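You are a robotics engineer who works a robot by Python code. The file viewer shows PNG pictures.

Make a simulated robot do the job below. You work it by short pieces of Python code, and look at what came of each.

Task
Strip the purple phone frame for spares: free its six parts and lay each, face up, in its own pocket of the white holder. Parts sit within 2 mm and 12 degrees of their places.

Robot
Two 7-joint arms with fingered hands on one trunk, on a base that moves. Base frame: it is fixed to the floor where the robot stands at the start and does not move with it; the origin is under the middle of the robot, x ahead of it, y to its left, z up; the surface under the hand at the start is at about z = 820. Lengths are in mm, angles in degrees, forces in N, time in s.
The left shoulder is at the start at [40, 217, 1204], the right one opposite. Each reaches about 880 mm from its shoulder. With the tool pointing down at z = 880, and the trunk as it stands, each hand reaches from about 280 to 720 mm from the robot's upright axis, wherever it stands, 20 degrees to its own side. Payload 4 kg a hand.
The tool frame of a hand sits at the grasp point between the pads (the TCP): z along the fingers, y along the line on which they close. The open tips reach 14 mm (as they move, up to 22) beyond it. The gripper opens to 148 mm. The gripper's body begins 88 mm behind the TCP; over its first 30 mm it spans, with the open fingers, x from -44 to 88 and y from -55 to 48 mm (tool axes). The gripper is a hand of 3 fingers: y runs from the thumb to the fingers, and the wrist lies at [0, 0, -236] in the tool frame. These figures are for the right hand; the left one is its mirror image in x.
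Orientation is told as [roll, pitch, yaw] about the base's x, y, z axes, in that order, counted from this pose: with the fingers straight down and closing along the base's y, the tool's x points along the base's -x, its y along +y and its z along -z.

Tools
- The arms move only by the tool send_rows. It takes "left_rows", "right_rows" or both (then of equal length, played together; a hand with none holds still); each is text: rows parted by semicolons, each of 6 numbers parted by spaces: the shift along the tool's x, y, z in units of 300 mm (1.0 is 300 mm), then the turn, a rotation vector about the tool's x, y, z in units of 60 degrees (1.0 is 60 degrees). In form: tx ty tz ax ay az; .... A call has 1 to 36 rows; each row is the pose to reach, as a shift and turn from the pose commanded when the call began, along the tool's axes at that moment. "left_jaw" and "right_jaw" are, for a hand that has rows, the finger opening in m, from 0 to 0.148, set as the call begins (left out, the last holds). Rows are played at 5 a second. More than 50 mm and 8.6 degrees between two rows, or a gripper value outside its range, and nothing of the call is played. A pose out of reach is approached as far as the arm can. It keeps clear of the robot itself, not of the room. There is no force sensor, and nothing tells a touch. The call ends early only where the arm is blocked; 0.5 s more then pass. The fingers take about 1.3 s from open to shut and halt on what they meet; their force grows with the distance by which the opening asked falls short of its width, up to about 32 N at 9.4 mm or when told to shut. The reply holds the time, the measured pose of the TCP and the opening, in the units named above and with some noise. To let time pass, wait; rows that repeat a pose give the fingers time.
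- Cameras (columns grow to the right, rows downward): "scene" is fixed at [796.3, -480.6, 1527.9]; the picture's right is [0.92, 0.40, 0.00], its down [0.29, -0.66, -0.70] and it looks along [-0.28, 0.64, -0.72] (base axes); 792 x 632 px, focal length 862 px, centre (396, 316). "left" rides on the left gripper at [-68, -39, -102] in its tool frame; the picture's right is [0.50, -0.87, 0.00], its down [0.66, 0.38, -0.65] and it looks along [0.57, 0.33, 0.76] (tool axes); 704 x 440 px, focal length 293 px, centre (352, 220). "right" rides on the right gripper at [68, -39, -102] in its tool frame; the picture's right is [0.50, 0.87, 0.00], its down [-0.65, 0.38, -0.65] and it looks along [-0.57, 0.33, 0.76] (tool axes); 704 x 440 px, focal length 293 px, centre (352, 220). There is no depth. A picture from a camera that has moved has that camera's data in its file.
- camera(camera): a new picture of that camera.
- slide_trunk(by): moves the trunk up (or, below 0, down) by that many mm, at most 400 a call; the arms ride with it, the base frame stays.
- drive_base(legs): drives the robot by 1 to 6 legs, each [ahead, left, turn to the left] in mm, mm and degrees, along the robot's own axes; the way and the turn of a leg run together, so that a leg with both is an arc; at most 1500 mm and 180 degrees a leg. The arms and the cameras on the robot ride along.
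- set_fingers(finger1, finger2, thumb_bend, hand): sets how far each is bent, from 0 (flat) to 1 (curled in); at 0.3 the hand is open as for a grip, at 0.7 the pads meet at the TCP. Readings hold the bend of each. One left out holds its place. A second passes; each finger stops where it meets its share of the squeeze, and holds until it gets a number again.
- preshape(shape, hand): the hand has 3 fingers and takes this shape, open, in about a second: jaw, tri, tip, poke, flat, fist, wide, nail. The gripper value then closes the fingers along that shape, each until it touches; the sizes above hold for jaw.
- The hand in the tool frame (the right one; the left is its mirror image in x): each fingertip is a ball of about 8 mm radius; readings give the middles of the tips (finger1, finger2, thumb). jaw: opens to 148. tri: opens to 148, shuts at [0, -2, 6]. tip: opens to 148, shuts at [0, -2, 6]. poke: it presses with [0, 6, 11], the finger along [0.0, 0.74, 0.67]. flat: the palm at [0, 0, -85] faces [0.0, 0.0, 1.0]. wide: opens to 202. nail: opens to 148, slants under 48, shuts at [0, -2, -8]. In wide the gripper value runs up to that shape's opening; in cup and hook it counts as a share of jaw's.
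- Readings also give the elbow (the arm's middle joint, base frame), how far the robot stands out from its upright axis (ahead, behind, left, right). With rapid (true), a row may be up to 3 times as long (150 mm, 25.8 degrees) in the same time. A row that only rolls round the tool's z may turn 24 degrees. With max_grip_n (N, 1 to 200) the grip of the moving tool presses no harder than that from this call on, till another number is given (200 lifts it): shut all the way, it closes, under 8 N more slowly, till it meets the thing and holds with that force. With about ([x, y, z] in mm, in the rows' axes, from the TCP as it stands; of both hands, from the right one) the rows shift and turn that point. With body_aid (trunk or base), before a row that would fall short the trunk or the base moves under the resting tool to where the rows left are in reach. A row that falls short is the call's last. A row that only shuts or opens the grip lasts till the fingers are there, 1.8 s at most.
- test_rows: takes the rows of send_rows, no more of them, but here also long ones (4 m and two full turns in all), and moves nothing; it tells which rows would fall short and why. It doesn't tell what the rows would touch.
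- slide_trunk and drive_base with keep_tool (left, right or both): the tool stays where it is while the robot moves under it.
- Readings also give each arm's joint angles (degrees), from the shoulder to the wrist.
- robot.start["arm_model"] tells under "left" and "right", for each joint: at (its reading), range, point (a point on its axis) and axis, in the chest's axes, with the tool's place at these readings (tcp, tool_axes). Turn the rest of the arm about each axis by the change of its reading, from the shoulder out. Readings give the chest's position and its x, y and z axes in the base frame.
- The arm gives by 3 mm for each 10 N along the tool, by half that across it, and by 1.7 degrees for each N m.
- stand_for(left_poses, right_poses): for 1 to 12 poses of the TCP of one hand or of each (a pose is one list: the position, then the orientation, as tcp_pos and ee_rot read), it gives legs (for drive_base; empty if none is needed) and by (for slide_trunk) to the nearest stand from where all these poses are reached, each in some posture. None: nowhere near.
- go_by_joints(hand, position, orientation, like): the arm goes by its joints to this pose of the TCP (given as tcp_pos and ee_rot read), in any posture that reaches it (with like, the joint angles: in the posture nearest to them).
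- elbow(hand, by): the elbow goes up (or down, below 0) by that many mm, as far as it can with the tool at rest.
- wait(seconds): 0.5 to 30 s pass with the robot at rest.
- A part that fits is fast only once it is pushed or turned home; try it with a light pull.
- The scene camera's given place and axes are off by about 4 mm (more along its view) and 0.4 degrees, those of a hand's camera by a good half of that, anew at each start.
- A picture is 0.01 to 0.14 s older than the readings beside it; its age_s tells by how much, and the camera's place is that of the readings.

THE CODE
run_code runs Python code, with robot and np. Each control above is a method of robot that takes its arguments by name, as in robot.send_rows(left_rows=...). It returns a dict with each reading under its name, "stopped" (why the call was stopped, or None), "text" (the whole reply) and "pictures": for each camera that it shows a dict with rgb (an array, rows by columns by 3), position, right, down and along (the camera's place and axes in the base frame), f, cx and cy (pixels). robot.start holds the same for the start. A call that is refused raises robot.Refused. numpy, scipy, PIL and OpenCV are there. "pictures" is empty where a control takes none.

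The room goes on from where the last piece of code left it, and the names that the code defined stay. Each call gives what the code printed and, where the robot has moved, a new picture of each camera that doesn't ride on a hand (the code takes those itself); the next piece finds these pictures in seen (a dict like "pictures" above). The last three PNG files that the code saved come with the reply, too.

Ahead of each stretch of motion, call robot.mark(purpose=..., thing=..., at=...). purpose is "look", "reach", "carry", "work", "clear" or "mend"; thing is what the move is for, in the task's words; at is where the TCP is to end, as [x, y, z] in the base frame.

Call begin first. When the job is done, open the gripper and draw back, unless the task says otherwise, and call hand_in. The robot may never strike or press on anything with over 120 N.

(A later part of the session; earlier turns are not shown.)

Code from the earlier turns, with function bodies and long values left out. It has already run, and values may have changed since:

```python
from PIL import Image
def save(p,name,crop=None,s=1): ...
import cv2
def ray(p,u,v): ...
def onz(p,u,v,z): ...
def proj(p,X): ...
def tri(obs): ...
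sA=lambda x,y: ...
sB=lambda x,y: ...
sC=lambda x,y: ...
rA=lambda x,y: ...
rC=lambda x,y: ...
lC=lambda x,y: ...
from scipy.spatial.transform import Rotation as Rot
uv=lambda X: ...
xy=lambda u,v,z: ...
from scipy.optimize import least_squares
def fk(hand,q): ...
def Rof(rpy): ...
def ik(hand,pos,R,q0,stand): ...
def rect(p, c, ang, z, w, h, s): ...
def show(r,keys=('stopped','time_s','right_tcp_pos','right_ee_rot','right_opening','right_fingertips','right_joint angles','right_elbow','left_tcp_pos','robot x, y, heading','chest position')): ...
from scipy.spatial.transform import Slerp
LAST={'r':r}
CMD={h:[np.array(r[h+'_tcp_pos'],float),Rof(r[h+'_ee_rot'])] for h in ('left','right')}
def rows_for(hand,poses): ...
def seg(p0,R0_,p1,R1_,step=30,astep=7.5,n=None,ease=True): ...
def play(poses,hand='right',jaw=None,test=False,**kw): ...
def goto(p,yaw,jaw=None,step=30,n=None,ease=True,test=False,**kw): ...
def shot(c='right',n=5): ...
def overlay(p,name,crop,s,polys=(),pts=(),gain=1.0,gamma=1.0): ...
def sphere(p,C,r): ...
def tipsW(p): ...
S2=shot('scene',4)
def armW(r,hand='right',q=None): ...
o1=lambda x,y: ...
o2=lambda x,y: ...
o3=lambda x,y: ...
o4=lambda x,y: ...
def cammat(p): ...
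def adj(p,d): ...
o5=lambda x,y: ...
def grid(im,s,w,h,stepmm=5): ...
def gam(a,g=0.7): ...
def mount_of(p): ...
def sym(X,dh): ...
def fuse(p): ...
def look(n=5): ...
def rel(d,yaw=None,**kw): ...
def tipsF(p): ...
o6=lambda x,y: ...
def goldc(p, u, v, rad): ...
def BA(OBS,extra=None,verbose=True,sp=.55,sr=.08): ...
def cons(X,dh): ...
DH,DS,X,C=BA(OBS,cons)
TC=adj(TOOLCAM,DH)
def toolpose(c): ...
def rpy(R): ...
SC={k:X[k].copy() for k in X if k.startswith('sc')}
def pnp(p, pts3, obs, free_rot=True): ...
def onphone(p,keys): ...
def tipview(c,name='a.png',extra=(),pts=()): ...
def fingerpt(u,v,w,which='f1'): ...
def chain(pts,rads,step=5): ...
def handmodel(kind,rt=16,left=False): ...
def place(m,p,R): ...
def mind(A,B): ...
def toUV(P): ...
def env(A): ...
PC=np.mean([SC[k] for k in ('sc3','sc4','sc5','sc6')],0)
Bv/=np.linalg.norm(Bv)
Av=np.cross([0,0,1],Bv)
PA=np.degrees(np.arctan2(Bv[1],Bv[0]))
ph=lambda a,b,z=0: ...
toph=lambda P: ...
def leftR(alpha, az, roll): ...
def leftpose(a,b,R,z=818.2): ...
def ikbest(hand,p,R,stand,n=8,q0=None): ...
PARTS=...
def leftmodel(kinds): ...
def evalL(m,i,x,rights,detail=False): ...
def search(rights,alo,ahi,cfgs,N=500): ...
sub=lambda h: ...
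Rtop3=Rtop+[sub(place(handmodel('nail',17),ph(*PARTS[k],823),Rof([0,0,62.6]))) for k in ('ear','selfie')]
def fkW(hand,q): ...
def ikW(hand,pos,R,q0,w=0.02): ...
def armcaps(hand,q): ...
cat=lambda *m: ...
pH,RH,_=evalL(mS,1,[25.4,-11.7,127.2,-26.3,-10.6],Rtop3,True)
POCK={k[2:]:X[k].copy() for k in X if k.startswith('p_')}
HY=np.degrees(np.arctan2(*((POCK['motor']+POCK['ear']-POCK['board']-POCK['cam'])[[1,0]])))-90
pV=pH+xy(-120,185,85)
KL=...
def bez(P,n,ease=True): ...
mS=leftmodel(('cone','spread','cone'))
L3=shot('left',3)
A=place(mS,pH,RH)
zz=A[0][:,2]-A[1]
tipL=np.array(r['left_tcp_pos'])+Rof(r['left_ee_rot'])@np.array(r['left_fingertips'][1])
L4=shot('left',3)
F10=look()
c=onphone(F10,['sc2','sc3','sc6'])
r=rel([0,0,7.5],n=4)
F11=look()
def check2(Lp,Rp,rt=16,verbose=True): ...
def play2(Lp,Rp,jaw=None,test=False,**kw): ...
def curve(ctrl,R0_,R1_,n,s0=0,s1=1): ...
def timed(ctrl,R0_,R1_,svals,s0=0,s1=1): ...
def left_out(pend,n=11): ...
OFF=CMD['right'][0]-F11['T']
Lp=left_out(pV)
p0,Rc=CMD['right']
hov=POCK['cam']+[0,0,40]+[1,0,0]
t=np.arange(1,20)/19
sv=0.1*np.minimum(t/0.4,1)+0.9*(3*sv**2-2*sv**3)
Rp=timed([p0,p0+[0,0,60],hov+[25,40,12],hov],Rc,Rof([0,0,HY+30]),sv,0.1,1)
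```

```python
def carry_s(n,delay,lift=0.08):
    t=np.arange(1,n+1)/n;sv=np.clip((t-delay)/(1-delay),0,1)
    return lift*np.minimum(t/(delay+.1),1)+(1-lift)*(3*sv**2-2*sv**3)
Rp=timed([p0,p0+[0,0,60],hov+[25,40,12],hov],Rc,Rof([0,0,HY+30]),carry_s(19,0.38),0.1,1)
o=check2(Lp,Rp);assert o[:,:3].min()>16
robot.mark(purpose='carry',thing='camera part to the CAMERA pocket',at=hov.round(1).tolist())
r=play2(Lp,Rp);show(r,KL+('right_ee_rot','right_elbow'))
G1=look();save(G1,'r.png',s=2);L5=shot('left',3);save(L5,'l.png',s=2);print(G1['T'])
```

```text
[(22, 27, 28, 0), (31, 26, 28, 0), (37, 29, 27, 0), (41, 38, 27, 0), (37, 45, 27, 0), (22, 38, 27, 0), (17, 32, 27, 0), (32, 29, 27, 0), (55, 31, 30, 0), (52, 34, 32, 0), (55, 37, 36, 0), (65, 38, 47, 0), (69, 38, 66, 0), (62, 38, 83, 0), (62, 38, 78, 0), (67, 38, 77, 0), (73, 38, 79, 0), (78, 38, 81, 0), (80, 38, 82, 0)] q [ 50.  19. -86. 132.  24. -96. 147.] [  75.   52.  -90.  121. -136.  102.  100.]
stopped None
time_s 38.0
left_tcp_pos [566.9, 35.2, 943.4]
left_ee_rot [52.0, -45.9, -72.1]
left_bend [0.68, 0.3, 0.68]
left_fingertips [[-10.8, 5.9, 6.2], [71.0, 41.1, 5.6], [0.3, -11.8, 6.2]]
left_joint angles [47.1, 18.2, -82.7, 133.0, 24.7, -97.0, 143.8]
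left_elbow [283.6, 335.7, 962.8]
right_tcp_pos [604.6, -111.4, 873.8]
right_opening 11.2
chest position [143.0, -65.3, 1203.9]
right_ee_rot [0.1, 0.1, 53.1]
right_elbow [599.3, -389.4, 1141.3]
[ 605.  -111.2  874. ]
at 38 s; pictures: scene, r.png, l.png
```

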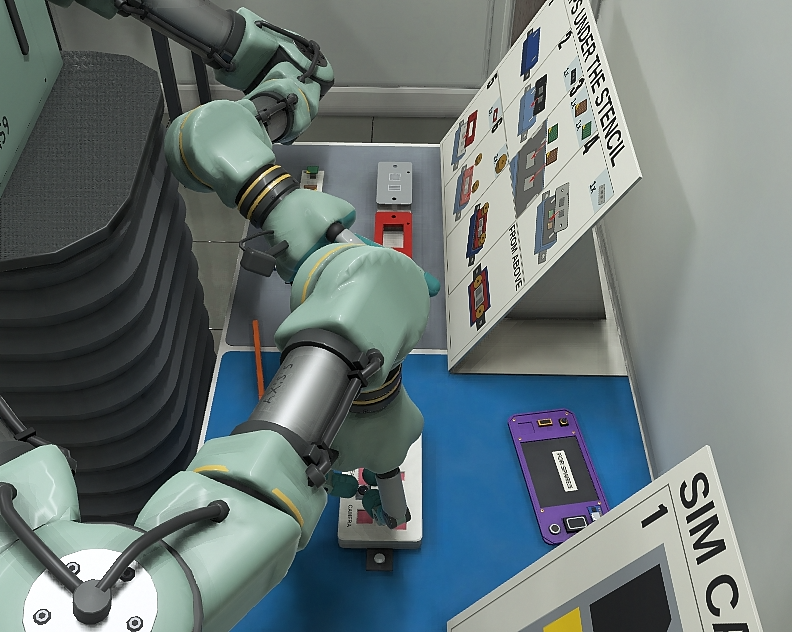

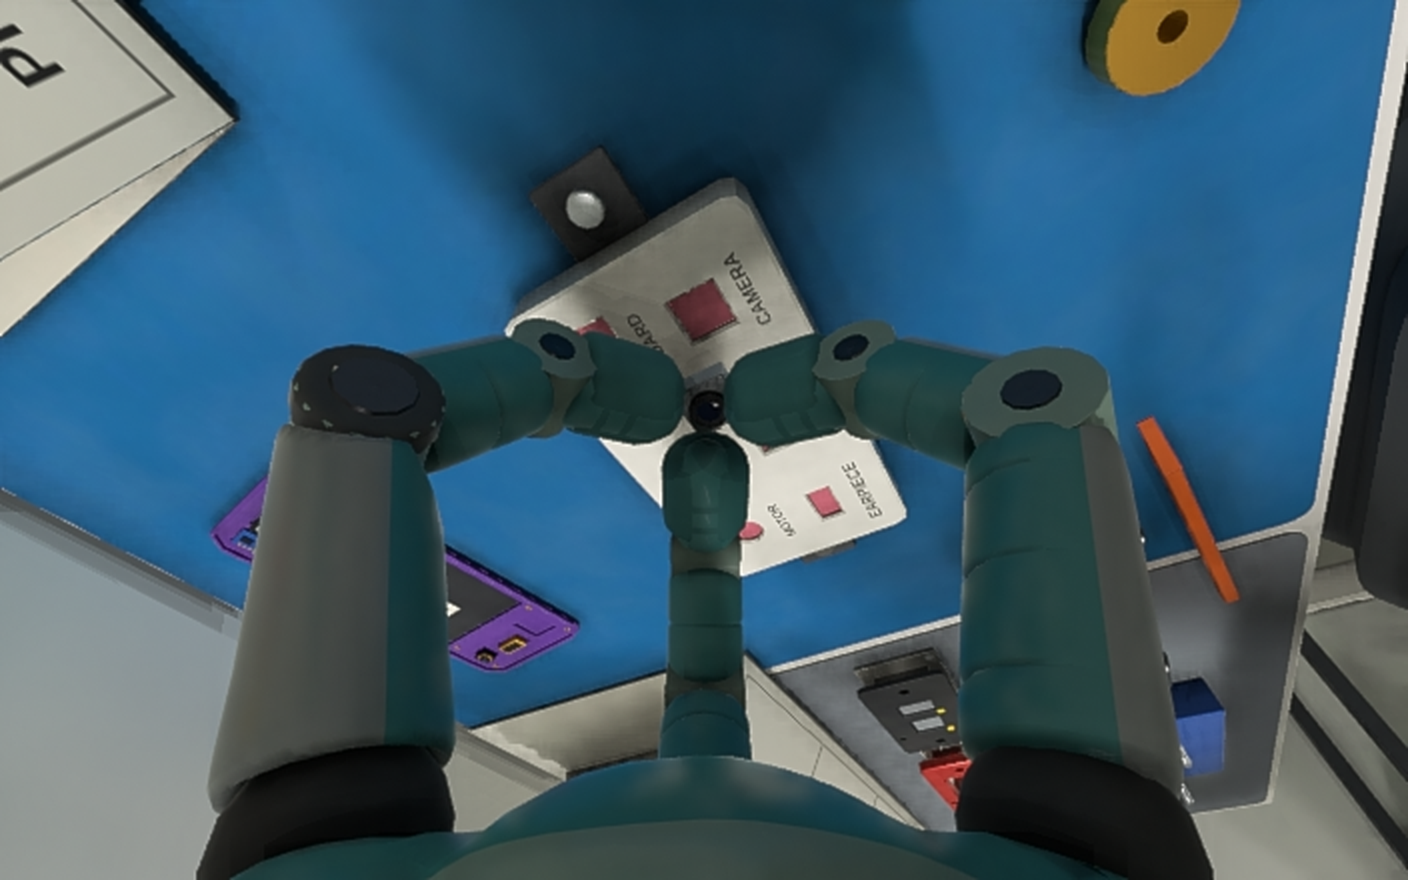

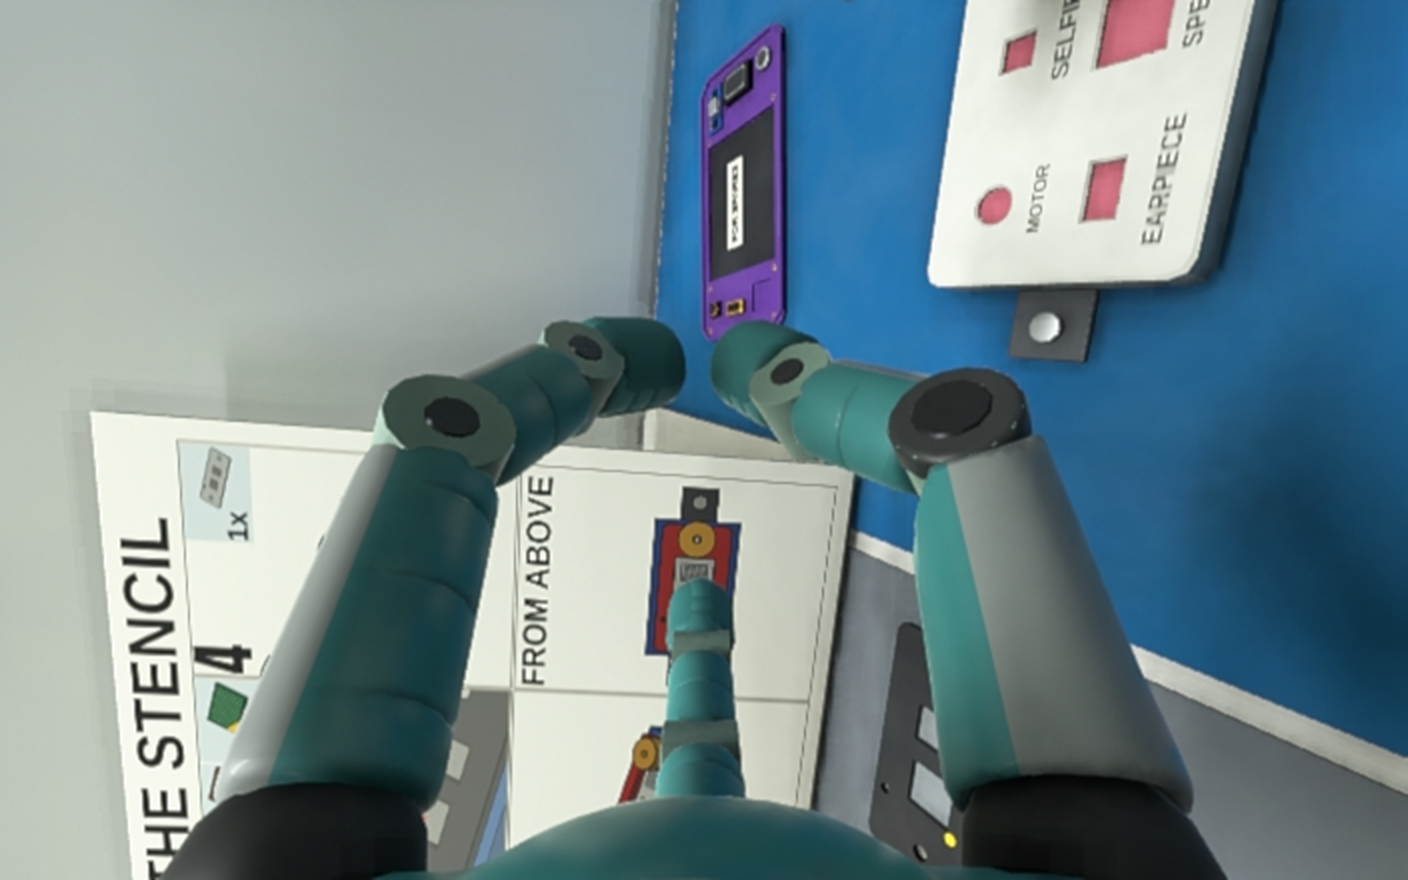

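```python
ZH=833.8
a=grid(gam(rect(G1,POCK['cam'],HY,ZH,30,30,24),.8),24,30,30)
def toolpic(p):
    q=dict(TC);q['rgb']=p['rgb'];D=np.diag([-1.,1,-1])   # tool frame seen as at yaw 0, z up
    for k in ('position','right','down','along'): q[k]=D@TC[k]
    return q
b=grid(gam(rect(toolpic(G1),(0,0),-30,1.0,30,30,24),.5),24,30,30)
Image.fromarray(np.hstack([a,b])).save('a.png')
overlay(G1,'b.png',(310,125,400,235),11,gain=1.3,gamma=.6)
ims=[grid(gam(rect(G1,POCK[k],HY,ZH,30,30,24),.8),24,30,30) for k in ('ear','motor')]
Image.fromarray(np.hstack(ims)).save('c.png')
```

```text
at 38 s; pictures: a.png, b.png, c.png
```

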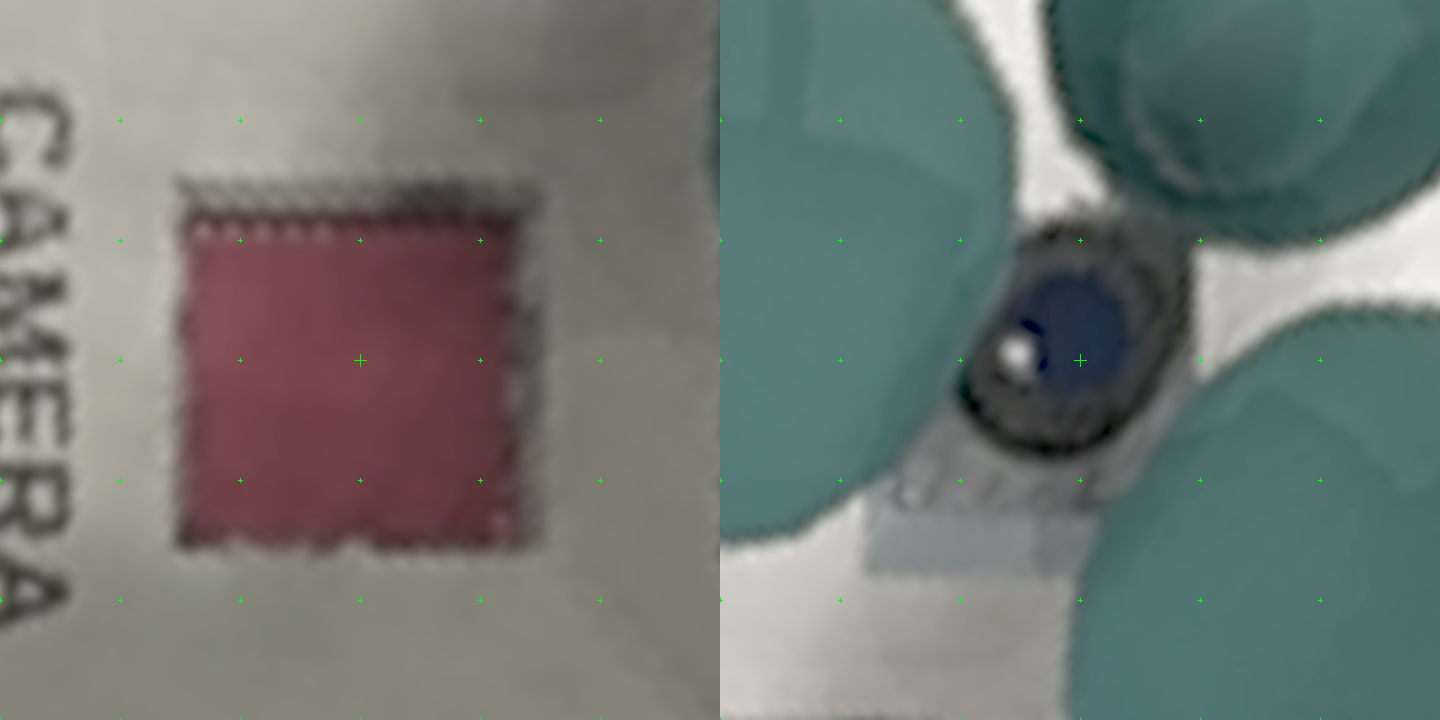

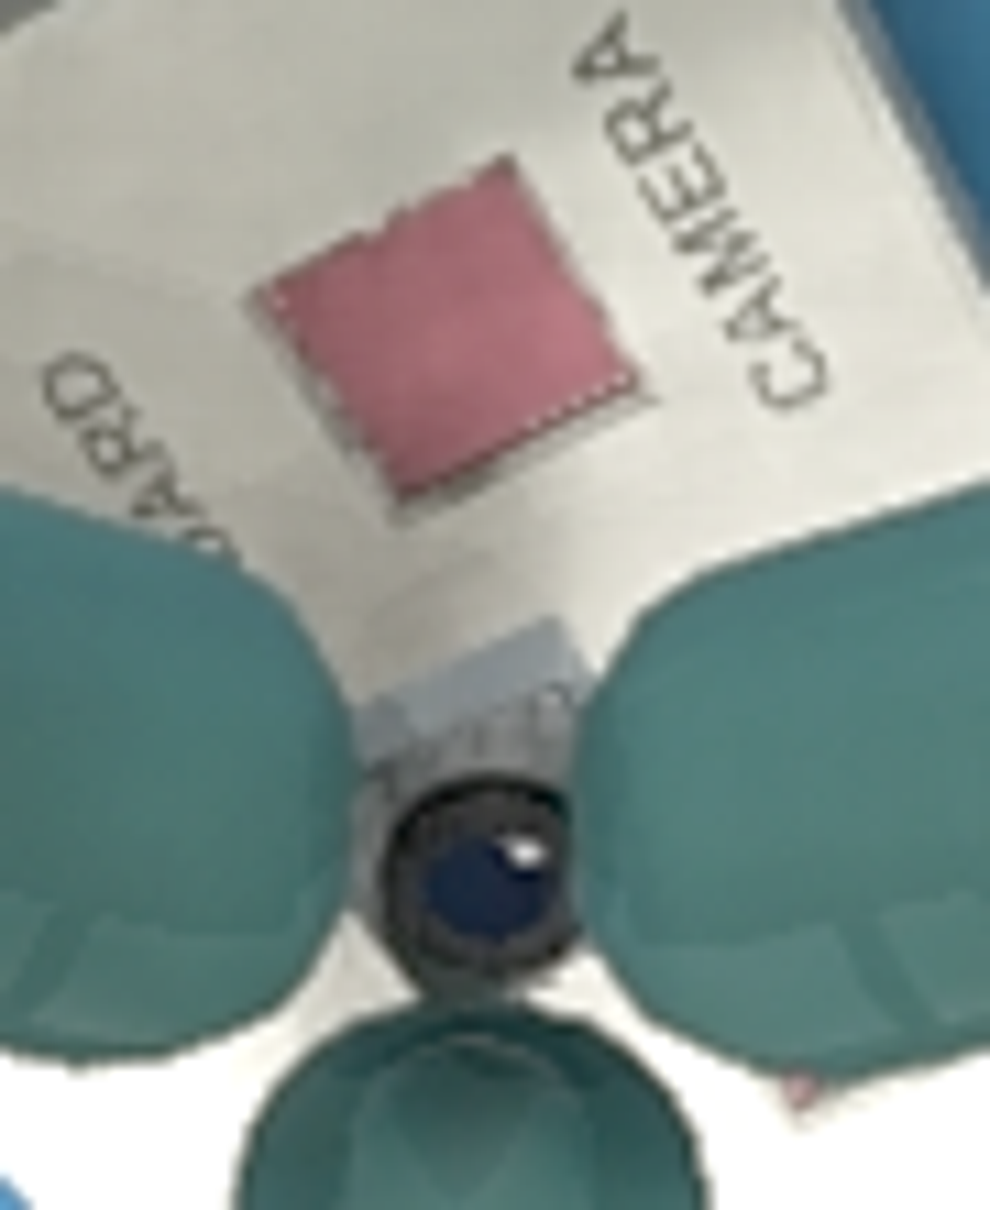

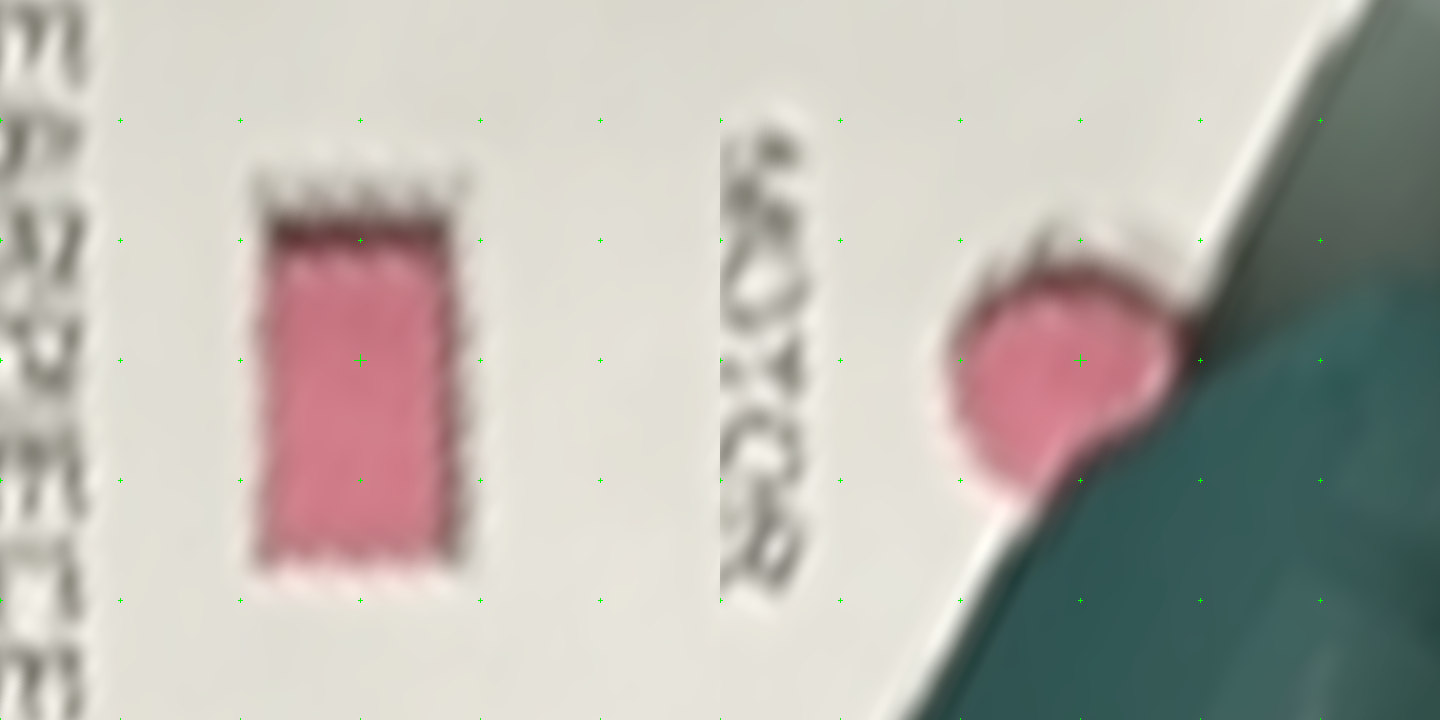

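```python
ZH=834.35
for k in POCK: POCK[k][2]=ZH
Rz=lambda a:Rot.from_euler('z',a,degrees=True).as_matrix()
HC=np.mean(list(POCK.values()),0)
def handmask(p,rt):
    m=np.ones((440,704),np.uint8);P,R=handmodel('nail',rt)
    for x,r_ in zip(P,R):
        if x[2]<-95: continue
        d=(x-TC['position'])@TC['along']
        if d>15: 
            pol=proj(TC,sphere(TC,x,min(r_+3.5,d*.8)));cv2.fillPoly(m,[np.round(pol).astype(np.int32)],0)
    cv2.circle(m,(352,203),26,0,-1);m[378:]=0;m[:3]=0;m[:,:3]=0;m[:,-3:]=0
    a=cv2.GaussianBlur(p['rgb'].astype(np.float32),(0,0),1);teal=((a[...,1]-a[...,0])/(a.sum(-1)+10)>0.06).astype(np.uint8)
    return m*(1-cv2.dilate(teal,np.ones((5,5),np.uint8)))
def hp(p,m):
    g=np.log(p['rgb'].astype(np.float32)[...,1]+12);return g
def ortho(c,g,m,cen,ang,z,w,h,s=3):
    q=dict(c);q['rgb']=g;o=rect(q,cen,ang,z,w,h,s);q['rgb']=m.astype(np.float32);mm=(rect(q,cen,ang,z,w,h,s)>.95).astype(np.float32)
    lo=cv2.GaussianBlur(o*mm,(0,0),1.5*s)/(cv2.GaussianBlur(mm,(0,0),1.5*s)+1e-4)
    return cv2.GaussianBlur((o-lo)*mm,(0,0),.35*s),cv2.erode(mm,np.ones((5,5),np.uint8))
def moved(p,d):
    c=dict(p);Rr=Rz(d[3]);c['position']=p['T']+Rr@(p['position']-p['T'])+d[:3]
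    for k in ('right','down','along'): c[k]=Rr@p[k]
    c['T']=p['T']+d[:3];c['R']=Rr@p['R'];return c
HW,HH=64,126
def holdermask(s=3):
    m=np.ones((HH*s,HW*s),np.float32)
    for k,(w,h) in dict(cam=(21,21),ear=(15,22),selfie=(16,16),motor=(18,18),spk=(23,29),board=(20,32)).items():
        c=Rz(-HY)@(POCK[k]-HC);m[int((HH/2-c[1]-h/2)*s):int((HH/2-c[1]+h/2)*s),int((HW/2+c[0]-w/2)*s):int((HW/2+c[0]+w/2)*s)]=0
    return m
def align(p,refs,rt=15,verbose=True,extra=None):
    g=hp(p,None);m=handmask(p,rt);hm=holdermask() if extra is None else extra
    def res(d):
        o,mm=ortho(moved(p,d),g,m,HC,HY,ZH,HW,HH)
        return np.concatenate([((o-ro)*w)[w>0] for (ro,_),w in zip(refs,W)]+[d[:3]/1.0*.05,[d[3]/.1*.05]])
    d=np.zeros(4)
    for it in range(2):
        _,m0=ortho(moved(p,d),g,m,HC,HY,ZH,HW,HH);m0=cv2.erode(m0,np.ones((7,7),np.uint8));W=[m0*rm*hm for _,rm in refs]
        s=least_squares(lambda x:res(x-10),d+10,diff_step=0.005,loss='soft_l1',f_scale=.1);d=s.x-10
    c=moved(p,d)
    if verbose:
        o,_=ortho(c,g,m,HC,HY,ZH,HW,HH)
        with np.printoptions(precision=2): print('align',d,'T',c['T'],'corr',[round(float(np.corrcoef(o[w>0],ro[w>0])[0,1]),2) if w.sum()>50 else None for (ro,_),w in zip(refs,W)],[int(w.sum()/9) for w in W])
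    return c
REFS=[ortho(G1,hp(G1,None),handmask(G1,14),HC,HY,ZH,HW,HH)]
partoff=np.array([-1.0,0.3,0]);tgt=POCK['cam']-Rz(HY)@partoff;tgt[2]=841
robot.mark(purpose='carry',thing='camera part into the CAMERA pocket',at=np.r_[tgt[:2],836].round(1).tolist())
r=rel(tgt-G1['T'],step=10);show(r,('stopped','right_tcp_pos','right_ee_rot','right_opening'))
G2=look();print(G2['T'],tgt);g2=align(G2,REFS)
def sq(c,w,h,z,ang): return np.array([np.r_[c[:2],z]+Rz(ang)@[x*w/2,y*h/2,0] for x,y in ((-1,-1),(1,-1),(1,1),(-1,1),(-1,-1))])
overlay(g2,'a.png',(300,140,410,235),11,[(sq(POCK['cam'],15.4,15.4,ZH,HY),'lime'),(sq(g2['T']+Rz(HY)@partoff,13,13,g2['T'][2]-3.7,HY),'red')],gain=1.3,gamma=.6)
o2_,m2_=ortho(g2,hp(G2,None),handmask(G2,14),HC,HY,ZH,HW,HH)
Image.fromarray(np.clip(np.hstack([REFS[0][0]*300+128*REFS[0][1],o2_*300+128*m2_,holdermask()*200]),0,255).astype(np.uint8)).resize((HW*18,HH*6)).save('b.png')
```

```text
stopped None
right_tcp_pos [606.2, -112.3, 840.8]
right_ee_rot [0.0, 0.1, 53.2]
right_opening 11.2
[ 606.  -112.7  841. ] [ 606.4 -111.4  841. ]
align [0.46 0.04 0.13 0.02] T [ 606.48 -112.64  841.11] corr [0.93] [1249]
at 39 s; pictures: scene, a.png, b.png
```

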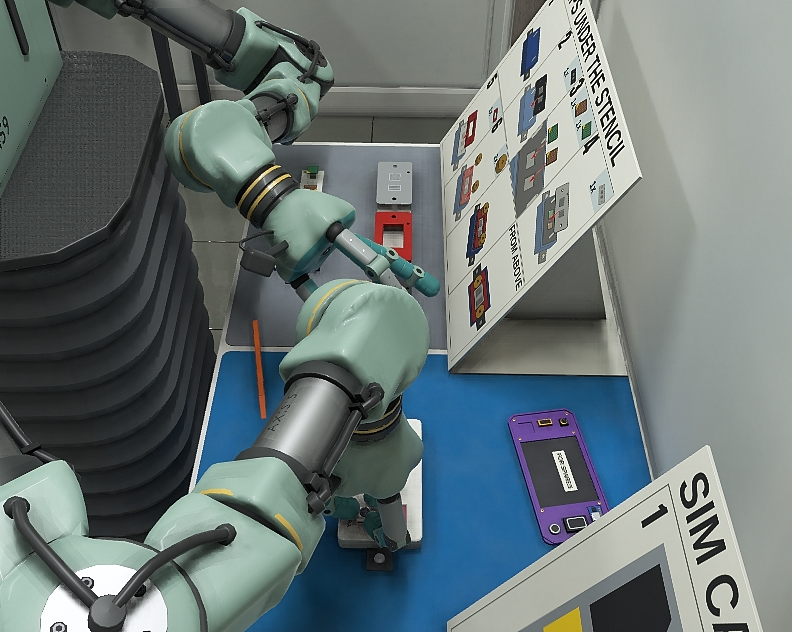

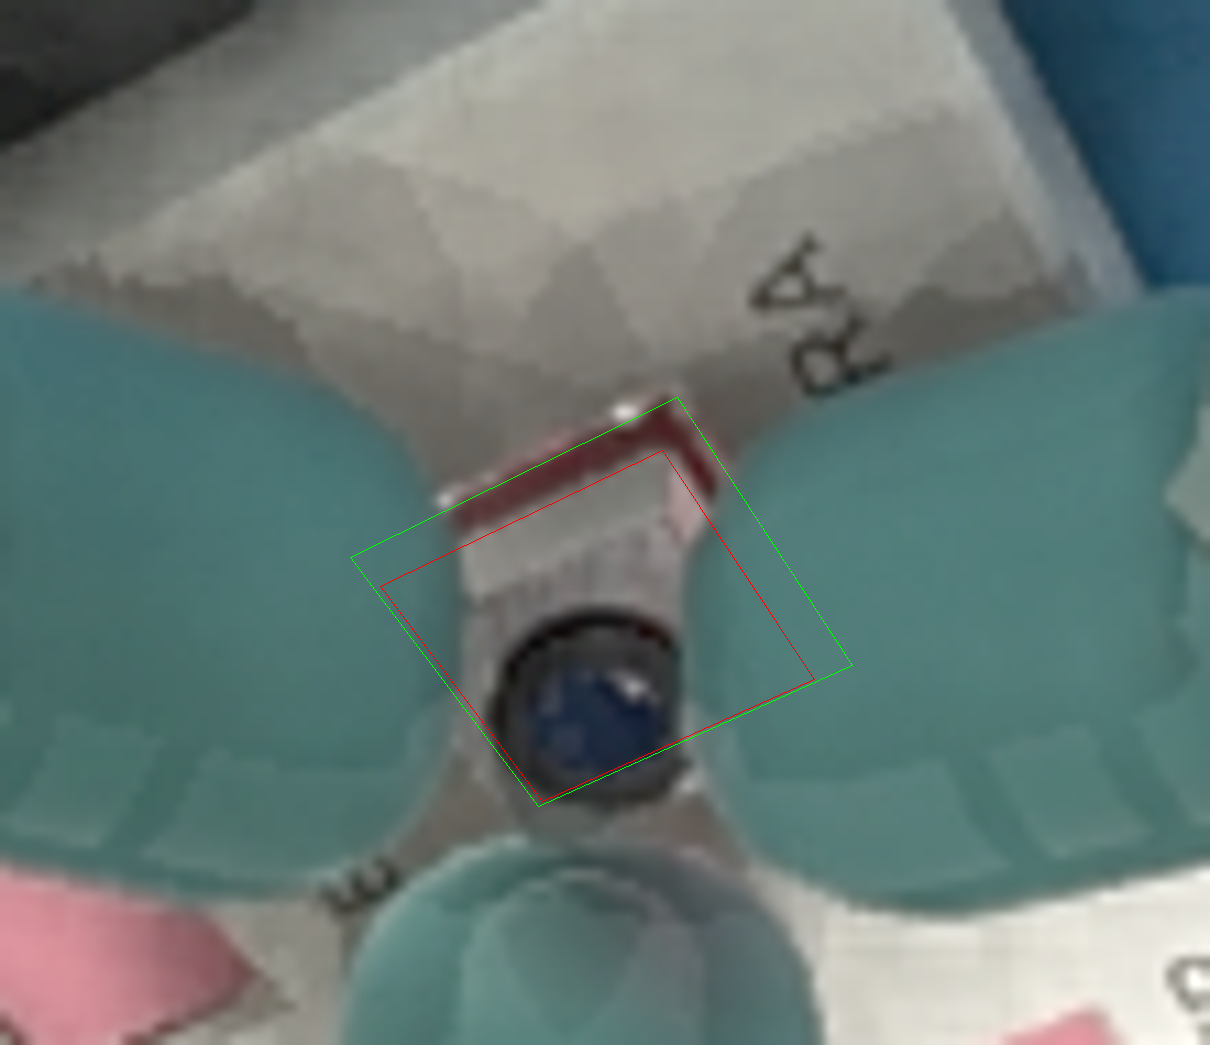

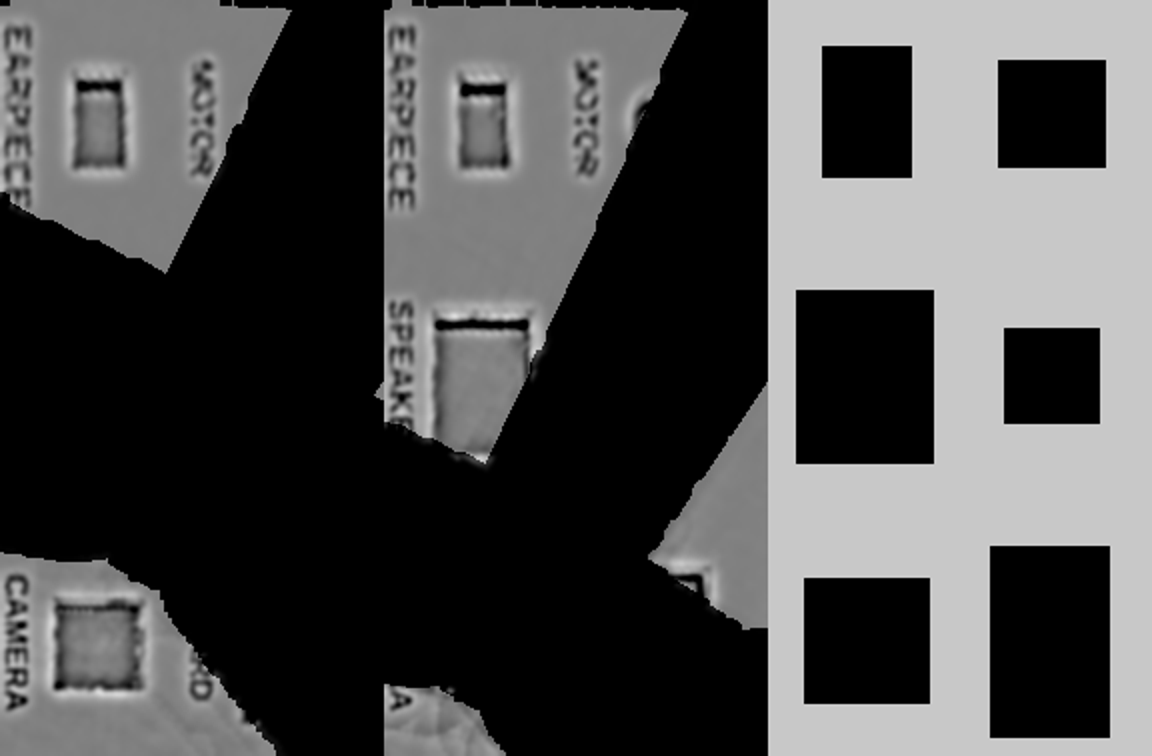

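```python
p0,Rc=CMD['right'];d=np.array([0,0.95,0])
r=play([(p0+d+[0,0,-1.2],Rc),(p0+d+[0,0,-3.4],Rc),(p0+d+[0,0,-5.3],Rc)]);show(r,('stopped','right_tcp_pos','right_ee_rot','right_opening'))
G3=look();print(G3['T']);g3=align(G3,REFS+[(o2_,m2_)])
overlay(g3,'a.png',(300,150,410,240),11,[(sq(POCK['cam'],15.4,15.4,ZH,HY),'lime')],gain=1.5,gamma=.6)
```

```text
stopped None
right_tcp_pos [605.7, -110.4, 838.1]
right_ee_rot [0.0, 0.0, 53.2]
right_opening 12.0
[ 606.2 -110.2  837.4]
align [ 0.33 -0.45  0.21 -0.01] T [ 606.58 -110.62  837.59] corr [0.92, 0.96] [1229, 1975]
at 41 s; pictures: scene, a.png
```

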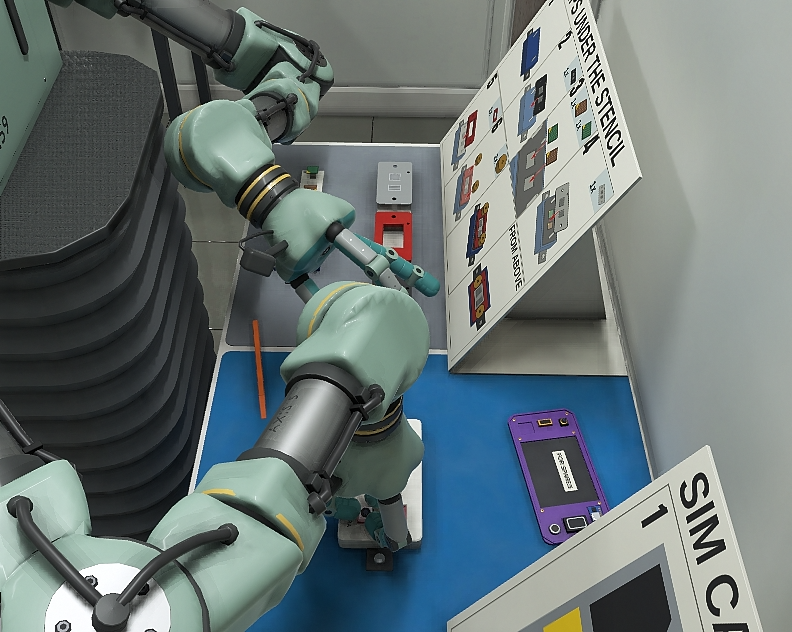

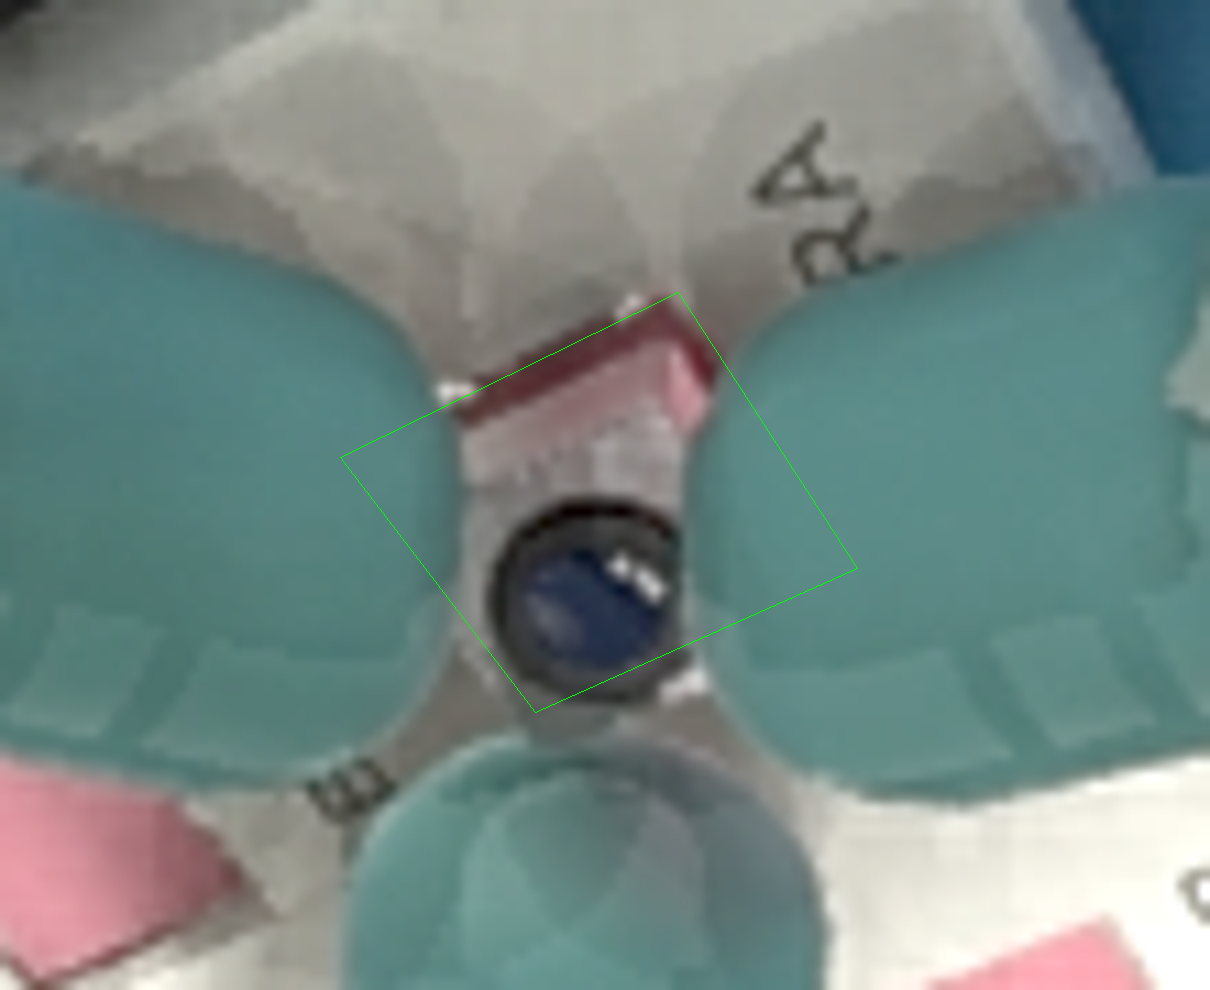

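```python
p0,Rc=CMD['right'];d=Rz(HY)@[-0.2,-1.1,0]
r=play([(p0+d+[0,0,1.5],Rc),(p0+d,Rc)]);show(r,('stopped','right_tcp_pos','right_ee_rot','right_opening'))
G4=look();print(G4['T']);g4=align(G4,REFS+[(o2_,m2_)])
overlay(g4,'a.png',(300,150,410,240),11,[(sq(POCK['cam'],15.4,15.4,ZH,HY),'lime')],gain=1.5,gamma=.6)
```

```text
stopped None
right_tcp_pos [605.1, -111.5, 835.9]
right_ee_rot [0.1, 0.0, 53.1]
right_opening 11.9
[ 605.9 -111.4  836.7]
align [ 0.55  0.07 -0.85  0.11] T [ 606.49 -111.31  835.89] corr [0.92, 0.96] [1196, 1944]
at 42 s; pictures: scene, a.png
```

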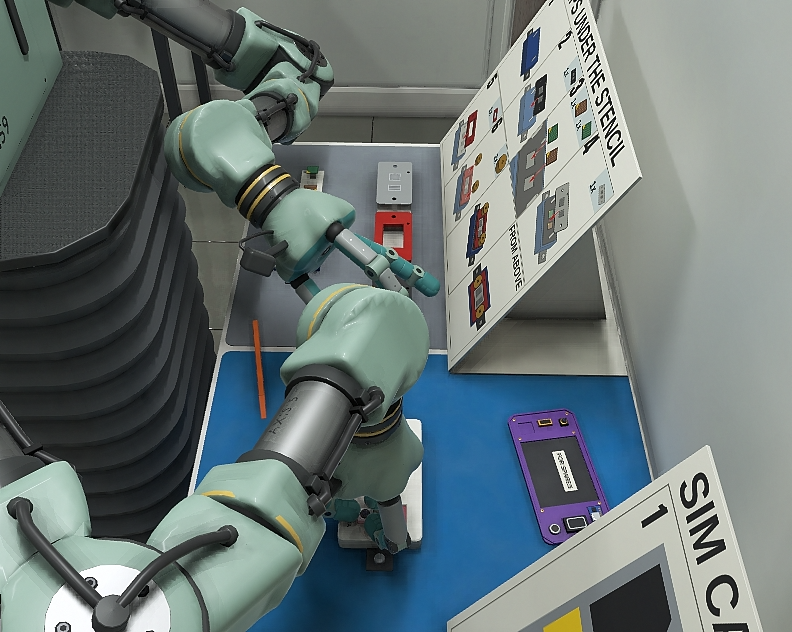

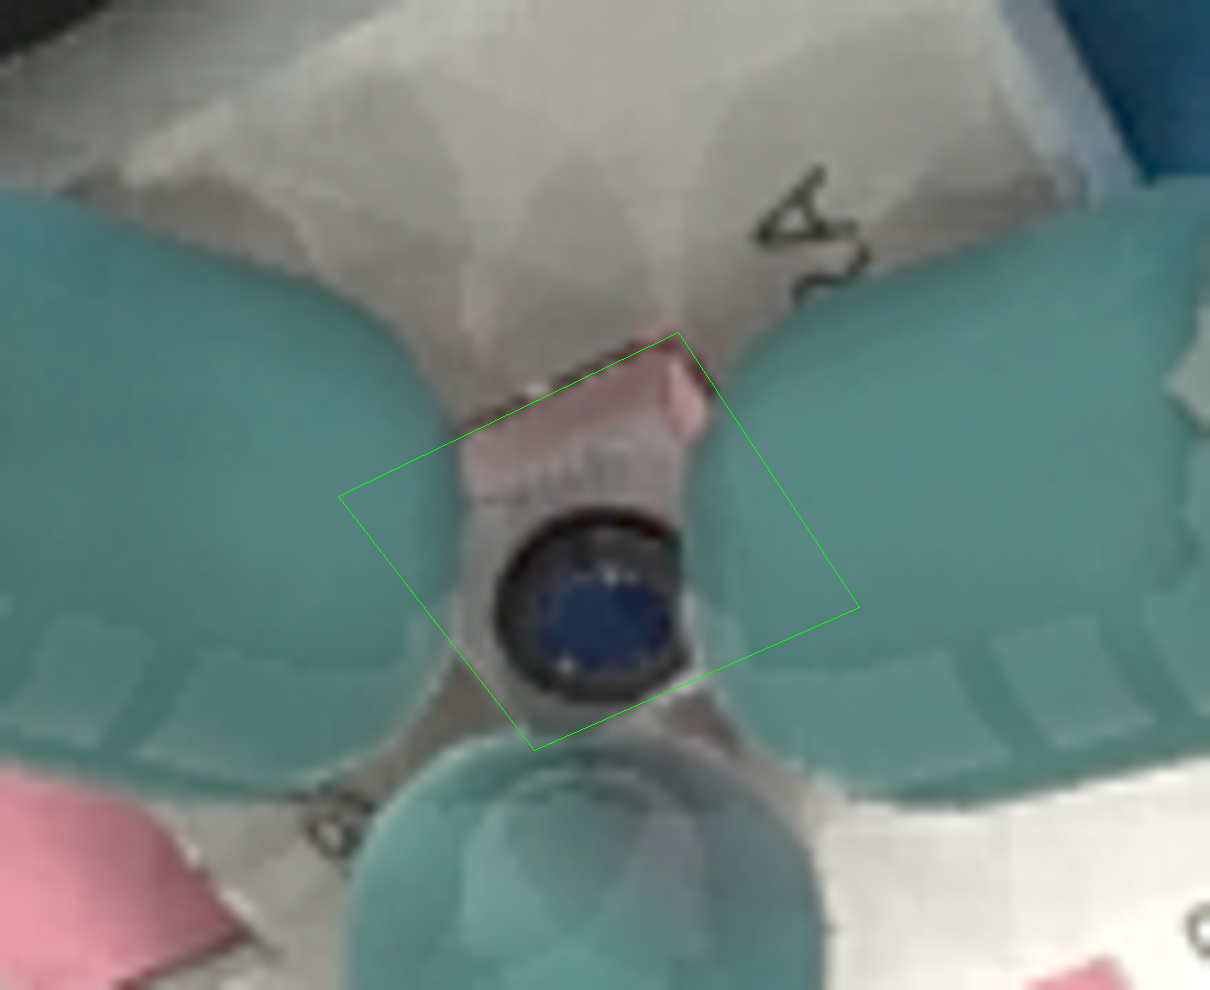

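```python
SCph={k:toph(SC[k]) for k in SC};SC0=dict(SC);PC0=PC.copy();PA0=PA
def setphone(c,ang):
    global PC,PA,Av,Bv,SC
    PC=np.r_[c[:2],PC0[2]];PA=ang;Bv=Rz(ang)@[1,0,0];Av=Rz(ang)@[0,1,0];SC={k:ph(*v) for k,v in SCph.items()}
def scenepic():
    s=shot('scene',5);c=dict(C['S0']);c['rgb']=s['rgb'];return c
def phone_from_scene(s,keys=('sc1','sc2','sc3','sc4','sc5','sc6')):
    ref=rect(C['S0'],PC0,PA0,821.3,60,110,3).astype(np.float32).mean(-1)
    m=np.ones_like(ref);m[270:,120:]=0
    def f(d):
        o=rect({**s,'rgb':s['rgb'].astype(np.float32).mean(-1)},PC+[d[0]-10,d[1]-10,0],PA+d[2]-10,821.3,60,110,3)
        return (cv2.GaussianBlur(o-ref,(0,0),2)*m).ravel()/20
    d=least_squares(f,np.ones(3)*10,diff_step=.01,loss='soft_l1').x-10
    return PC+[d[0],d[1],0],PA+d[2]
S5=scenepic();c_,a_=phone_from_scene(S5);print(c_-PC0,a_-PA0);setphone(c_,a_)
HOLD=[25.4,-11.7,127.2,-26.3,-10.6]
pH=evalL(mS,1,HOLD,Rtop3,True)[0];print(pH)
def left_in(n=11,press=3.0):
    p0=CMD['left'][0]
    return curve([p0,pH+xy(-130,10,70),pH+xy(-75,-25,35),pH+[0,0,12]],CMD['left'][1],RH,n)+[(pH+[0,0,4],RH),(pH-[0,0,press/2],RH),(pH-[0,0,press],RH)]
p0,Rc=CMD['right'];hov=ph(*PARTS['ear'],836)+[1,0,0]
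Rp=curve([p0,p0+[0,0,70],hov+[-20,-15,60],hov],Rc,Rof([0,0,PA+30]),14,0.15,0.9)
Lp=[tuple(CMD['left'])]*5+left_in()
o=check2(Lp,Rp,17);print(play2(Lp,Rp,test=True))
print([np.round(uv(p)).tolist() for p,_ in Rp])
```

```text
[-0.5  0.8  0. ] 0.017042282025307998
[748.5 -85.8 858.5]
[(88, 30, 66, 0), (83, 30, 70, 0), (75, 30, 73, 0), (67, 30, 74, 0), (62, 30, 78, 0), (55, 26, 84, 0), (39, 22, 64, 0), (13, 18, 47, 0), (27, 17, 34, 0), (8, 20, 30, 0), (25, 27, 27, 0), (45, 37, 23, 0), (52, 39, 24, 0), (48, 30, 22, 0), (41, 28, 22, 0), (37, 29, 22, 0), (38, 23, 22, 0), (39, 18, 22, 0), (40, 17, 22, 0)] q [ 54. -10. -91.  74.  10. -60. 143.] [  77.   20.  -91.   68. -129.   97.   72.]
every row is in reach
left fingertips at the last pose, as now bent (base frame): [[759.0, -90.0, 864.0], [756.0, -10.0, 824.0], [749.0, -96.0, 846.0]]
right fingertips at the last pose, as now bent (base frame): [[710.0, 59.0, 846.0], [720.0, 79.0, 845.0], [734.0, 60.0, 846.0]]
[[517.0, -339.0, 843.0], [521.0, -336.0, 855.0], [530.0, -329.0, 866.0], [544.0, -319.0, 875.0], [561.0, -307.0, 881.0], [580.0, -293.0, 884.0], [599.0, -279.0, 884.0], [619.0, -265.0, 882.0], [638.0, -252.0, 877.0], [655.0, -241.0, 871.0], [670.0, -232.0, 862.0], [681.0, -225.0, 852.0], [688.0, -221.0, 843.0], [692.0, -220.0, 836.0]]
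at 42 s; pictures: scene
```

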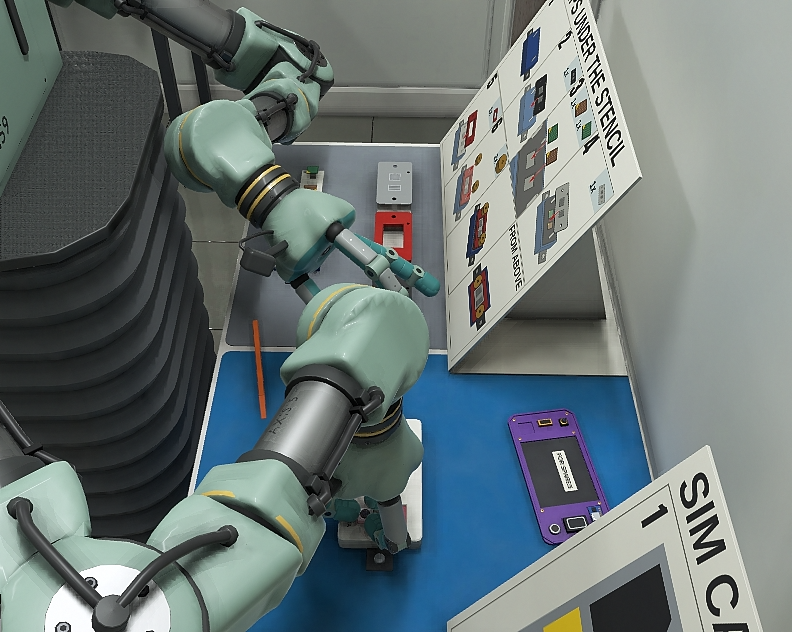

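```python
s2=dict(C['S0']);s2['rgb']=S2['rgb'];E=np.array([628.7,-277.2,1156.3]);ax=np.array([.13,-.04,.99]);ax/=np.linalg.norm(ax)
def circ(c,ax,r_):
    e1=np.cross(ax,[1,0,0]);e1/=np.linalg.norm(e1);e2=np.cross(ax,e1);t=np.linspace(0,2*np.pi,50)[:,None];return c+r_*(np.cos(t)*e1+np.sin(t)*e2)
overlay(s2,'a.png',(60,280,460,600),3,[(circ(E+ax*h,ax,50),c) for h,c in ((30,'red'),(0,'yellow'),(-40,'lime'),(-60,'cyan'))],[(E+ax*h,'red') for h in (0,20,40)])
Pj,Aj,_=armW(LAST['r'],'left');print(uv(Pj[3]),Aj[3]*10)
for nm,o in dict(pin1=[sC(590,482),lC(838,308)],pin2=[sC(601,410),lC(771,375)],chip=[sC(625,338),lC(689,447)],chip2=[sC(620,377),lC(718,416)],plate=[sC(787,565),lC(826,42)]).items(): print(nm,uv(tri(o)[0]))
```

```text
[392.1 198.1 966. ] [-5.3 -3.8 -7.5]
pin1 [422.7  13.7 860.6]
pin2 [422.7  80.5 860.8]
chip [424.8 181.  844.4]
chip2 [424.7 142.  842.2]
plate [540.2 -86.3 893.5]
at 42 s; pictures: a.png
```

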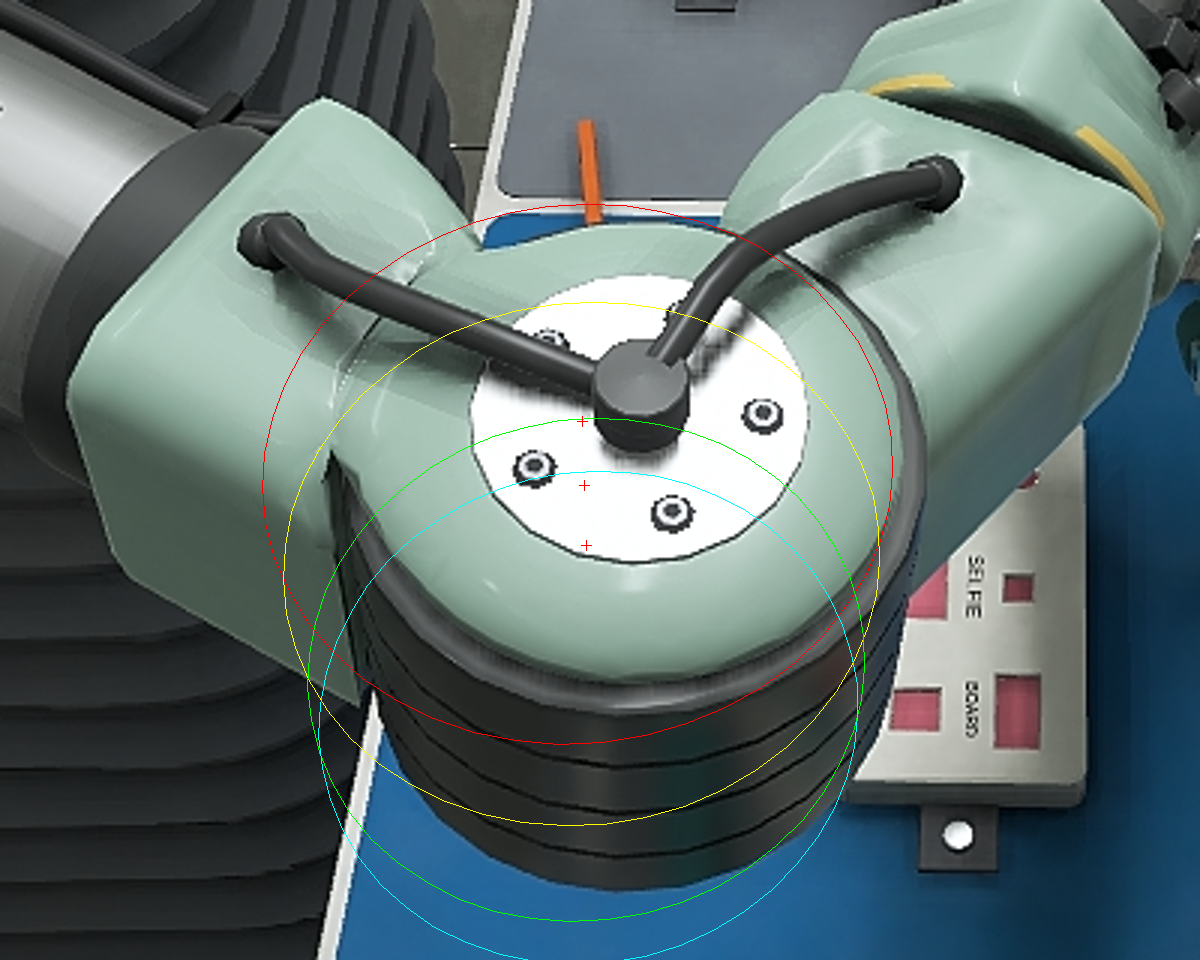

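```python
Lp=[tuple(CMD['left'])]*7+left_in()
o=check2(Lp,Rp,17);assert o[:,:3].min()>14
robot.mark(purpose='clear',thing='camera part',at=np.r_[g4['T']].round(1).tolist())
r=play([tuple(CMD['right'])],jaw=20);show(r,('stopped','time_s','right_tcp_pos','right_opening','right_fingertips'))
G5=look();overlay(G5,'a.png',(300,150,410,240),11,gain=1.5,gamma=.6)
assert r['right_opening']>17
robot.mark(purpose='reach',thing='earpiece in the purple phone frame, left finger holds the frame',at=hov.round(1).tolist())
r=play2(Lp,Rp);show(r,KL+('right_ee_rot','right_fingertips'))
E1=look();save(E1,'r.png',s=2);print(E1['T'])
```

```text
[(88, 30, 66, 0), (83, 30, 70, 0), (75, 30, 73, 0), (67, 30, 74, 0), (62, 30, 78, 0), (62, 30, 84, 0), (69, 30, 64, 0), (52, 26, 47, 0), (38, 22, 34, 0), (44, 18, 30, 0), (31, 17, 27, 0), (26, 20, 23, 0), (39, 27, 24, 0), (52, 37, 22, 0), (54, 39, 22, 0), (48, 30, 22, 0), (41, 28, 22, 0), (37, 29, 22, 0), (38, 23, 22, 0), (39, 18, 22, 0), (40, 17, 22, 0)] q [ 54. -10. -91.  74.  10. -60. 143.] [  77.   20.  -91.   68. -129.   97.   72.]
stopped None
time_s 42.6
right_tcp_pos [606.2, -111.8, 835.1]
right_opening 18.8
right_fingertips [[14.1, 9.8, -8.5], [-13.6, 9.1, -8.8], [-0.4, -17.6, -9.3]]
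stopped None
time_s 47.4
left_tcp_pos [750.0, -86.6, 857.6]
left_ee_rot [52.8, -45.1, -72.7]
left_bend [0.68, 0.31, 0.68]
left_fingertips [[-10.8, 5.9, 6.2], [70.2, 41.5, 5.2], [0.3, -11.8, 6.2]]
left_joint angles [54.0, -10.1, -90.7, 74.8, 10.0, -61.6, 142.3]
left_elbow [381.9, 183.7, 995.6]
right_tcp_pos [723.2, 66.8, 836.0]
right_opening 19.2
chest position [144.6, -66.1, 1203.1]
right_ee_rot [0.1, -0.2, 62.3]
right_fingertips [[15.3, 9.1, -7.7], [-16.2, 8.8, -7.9], [0.6, -18.0, -8.4]]
[723.3  67.  836.4]
at 47 s; pictures: scene, a.png, r.png
```

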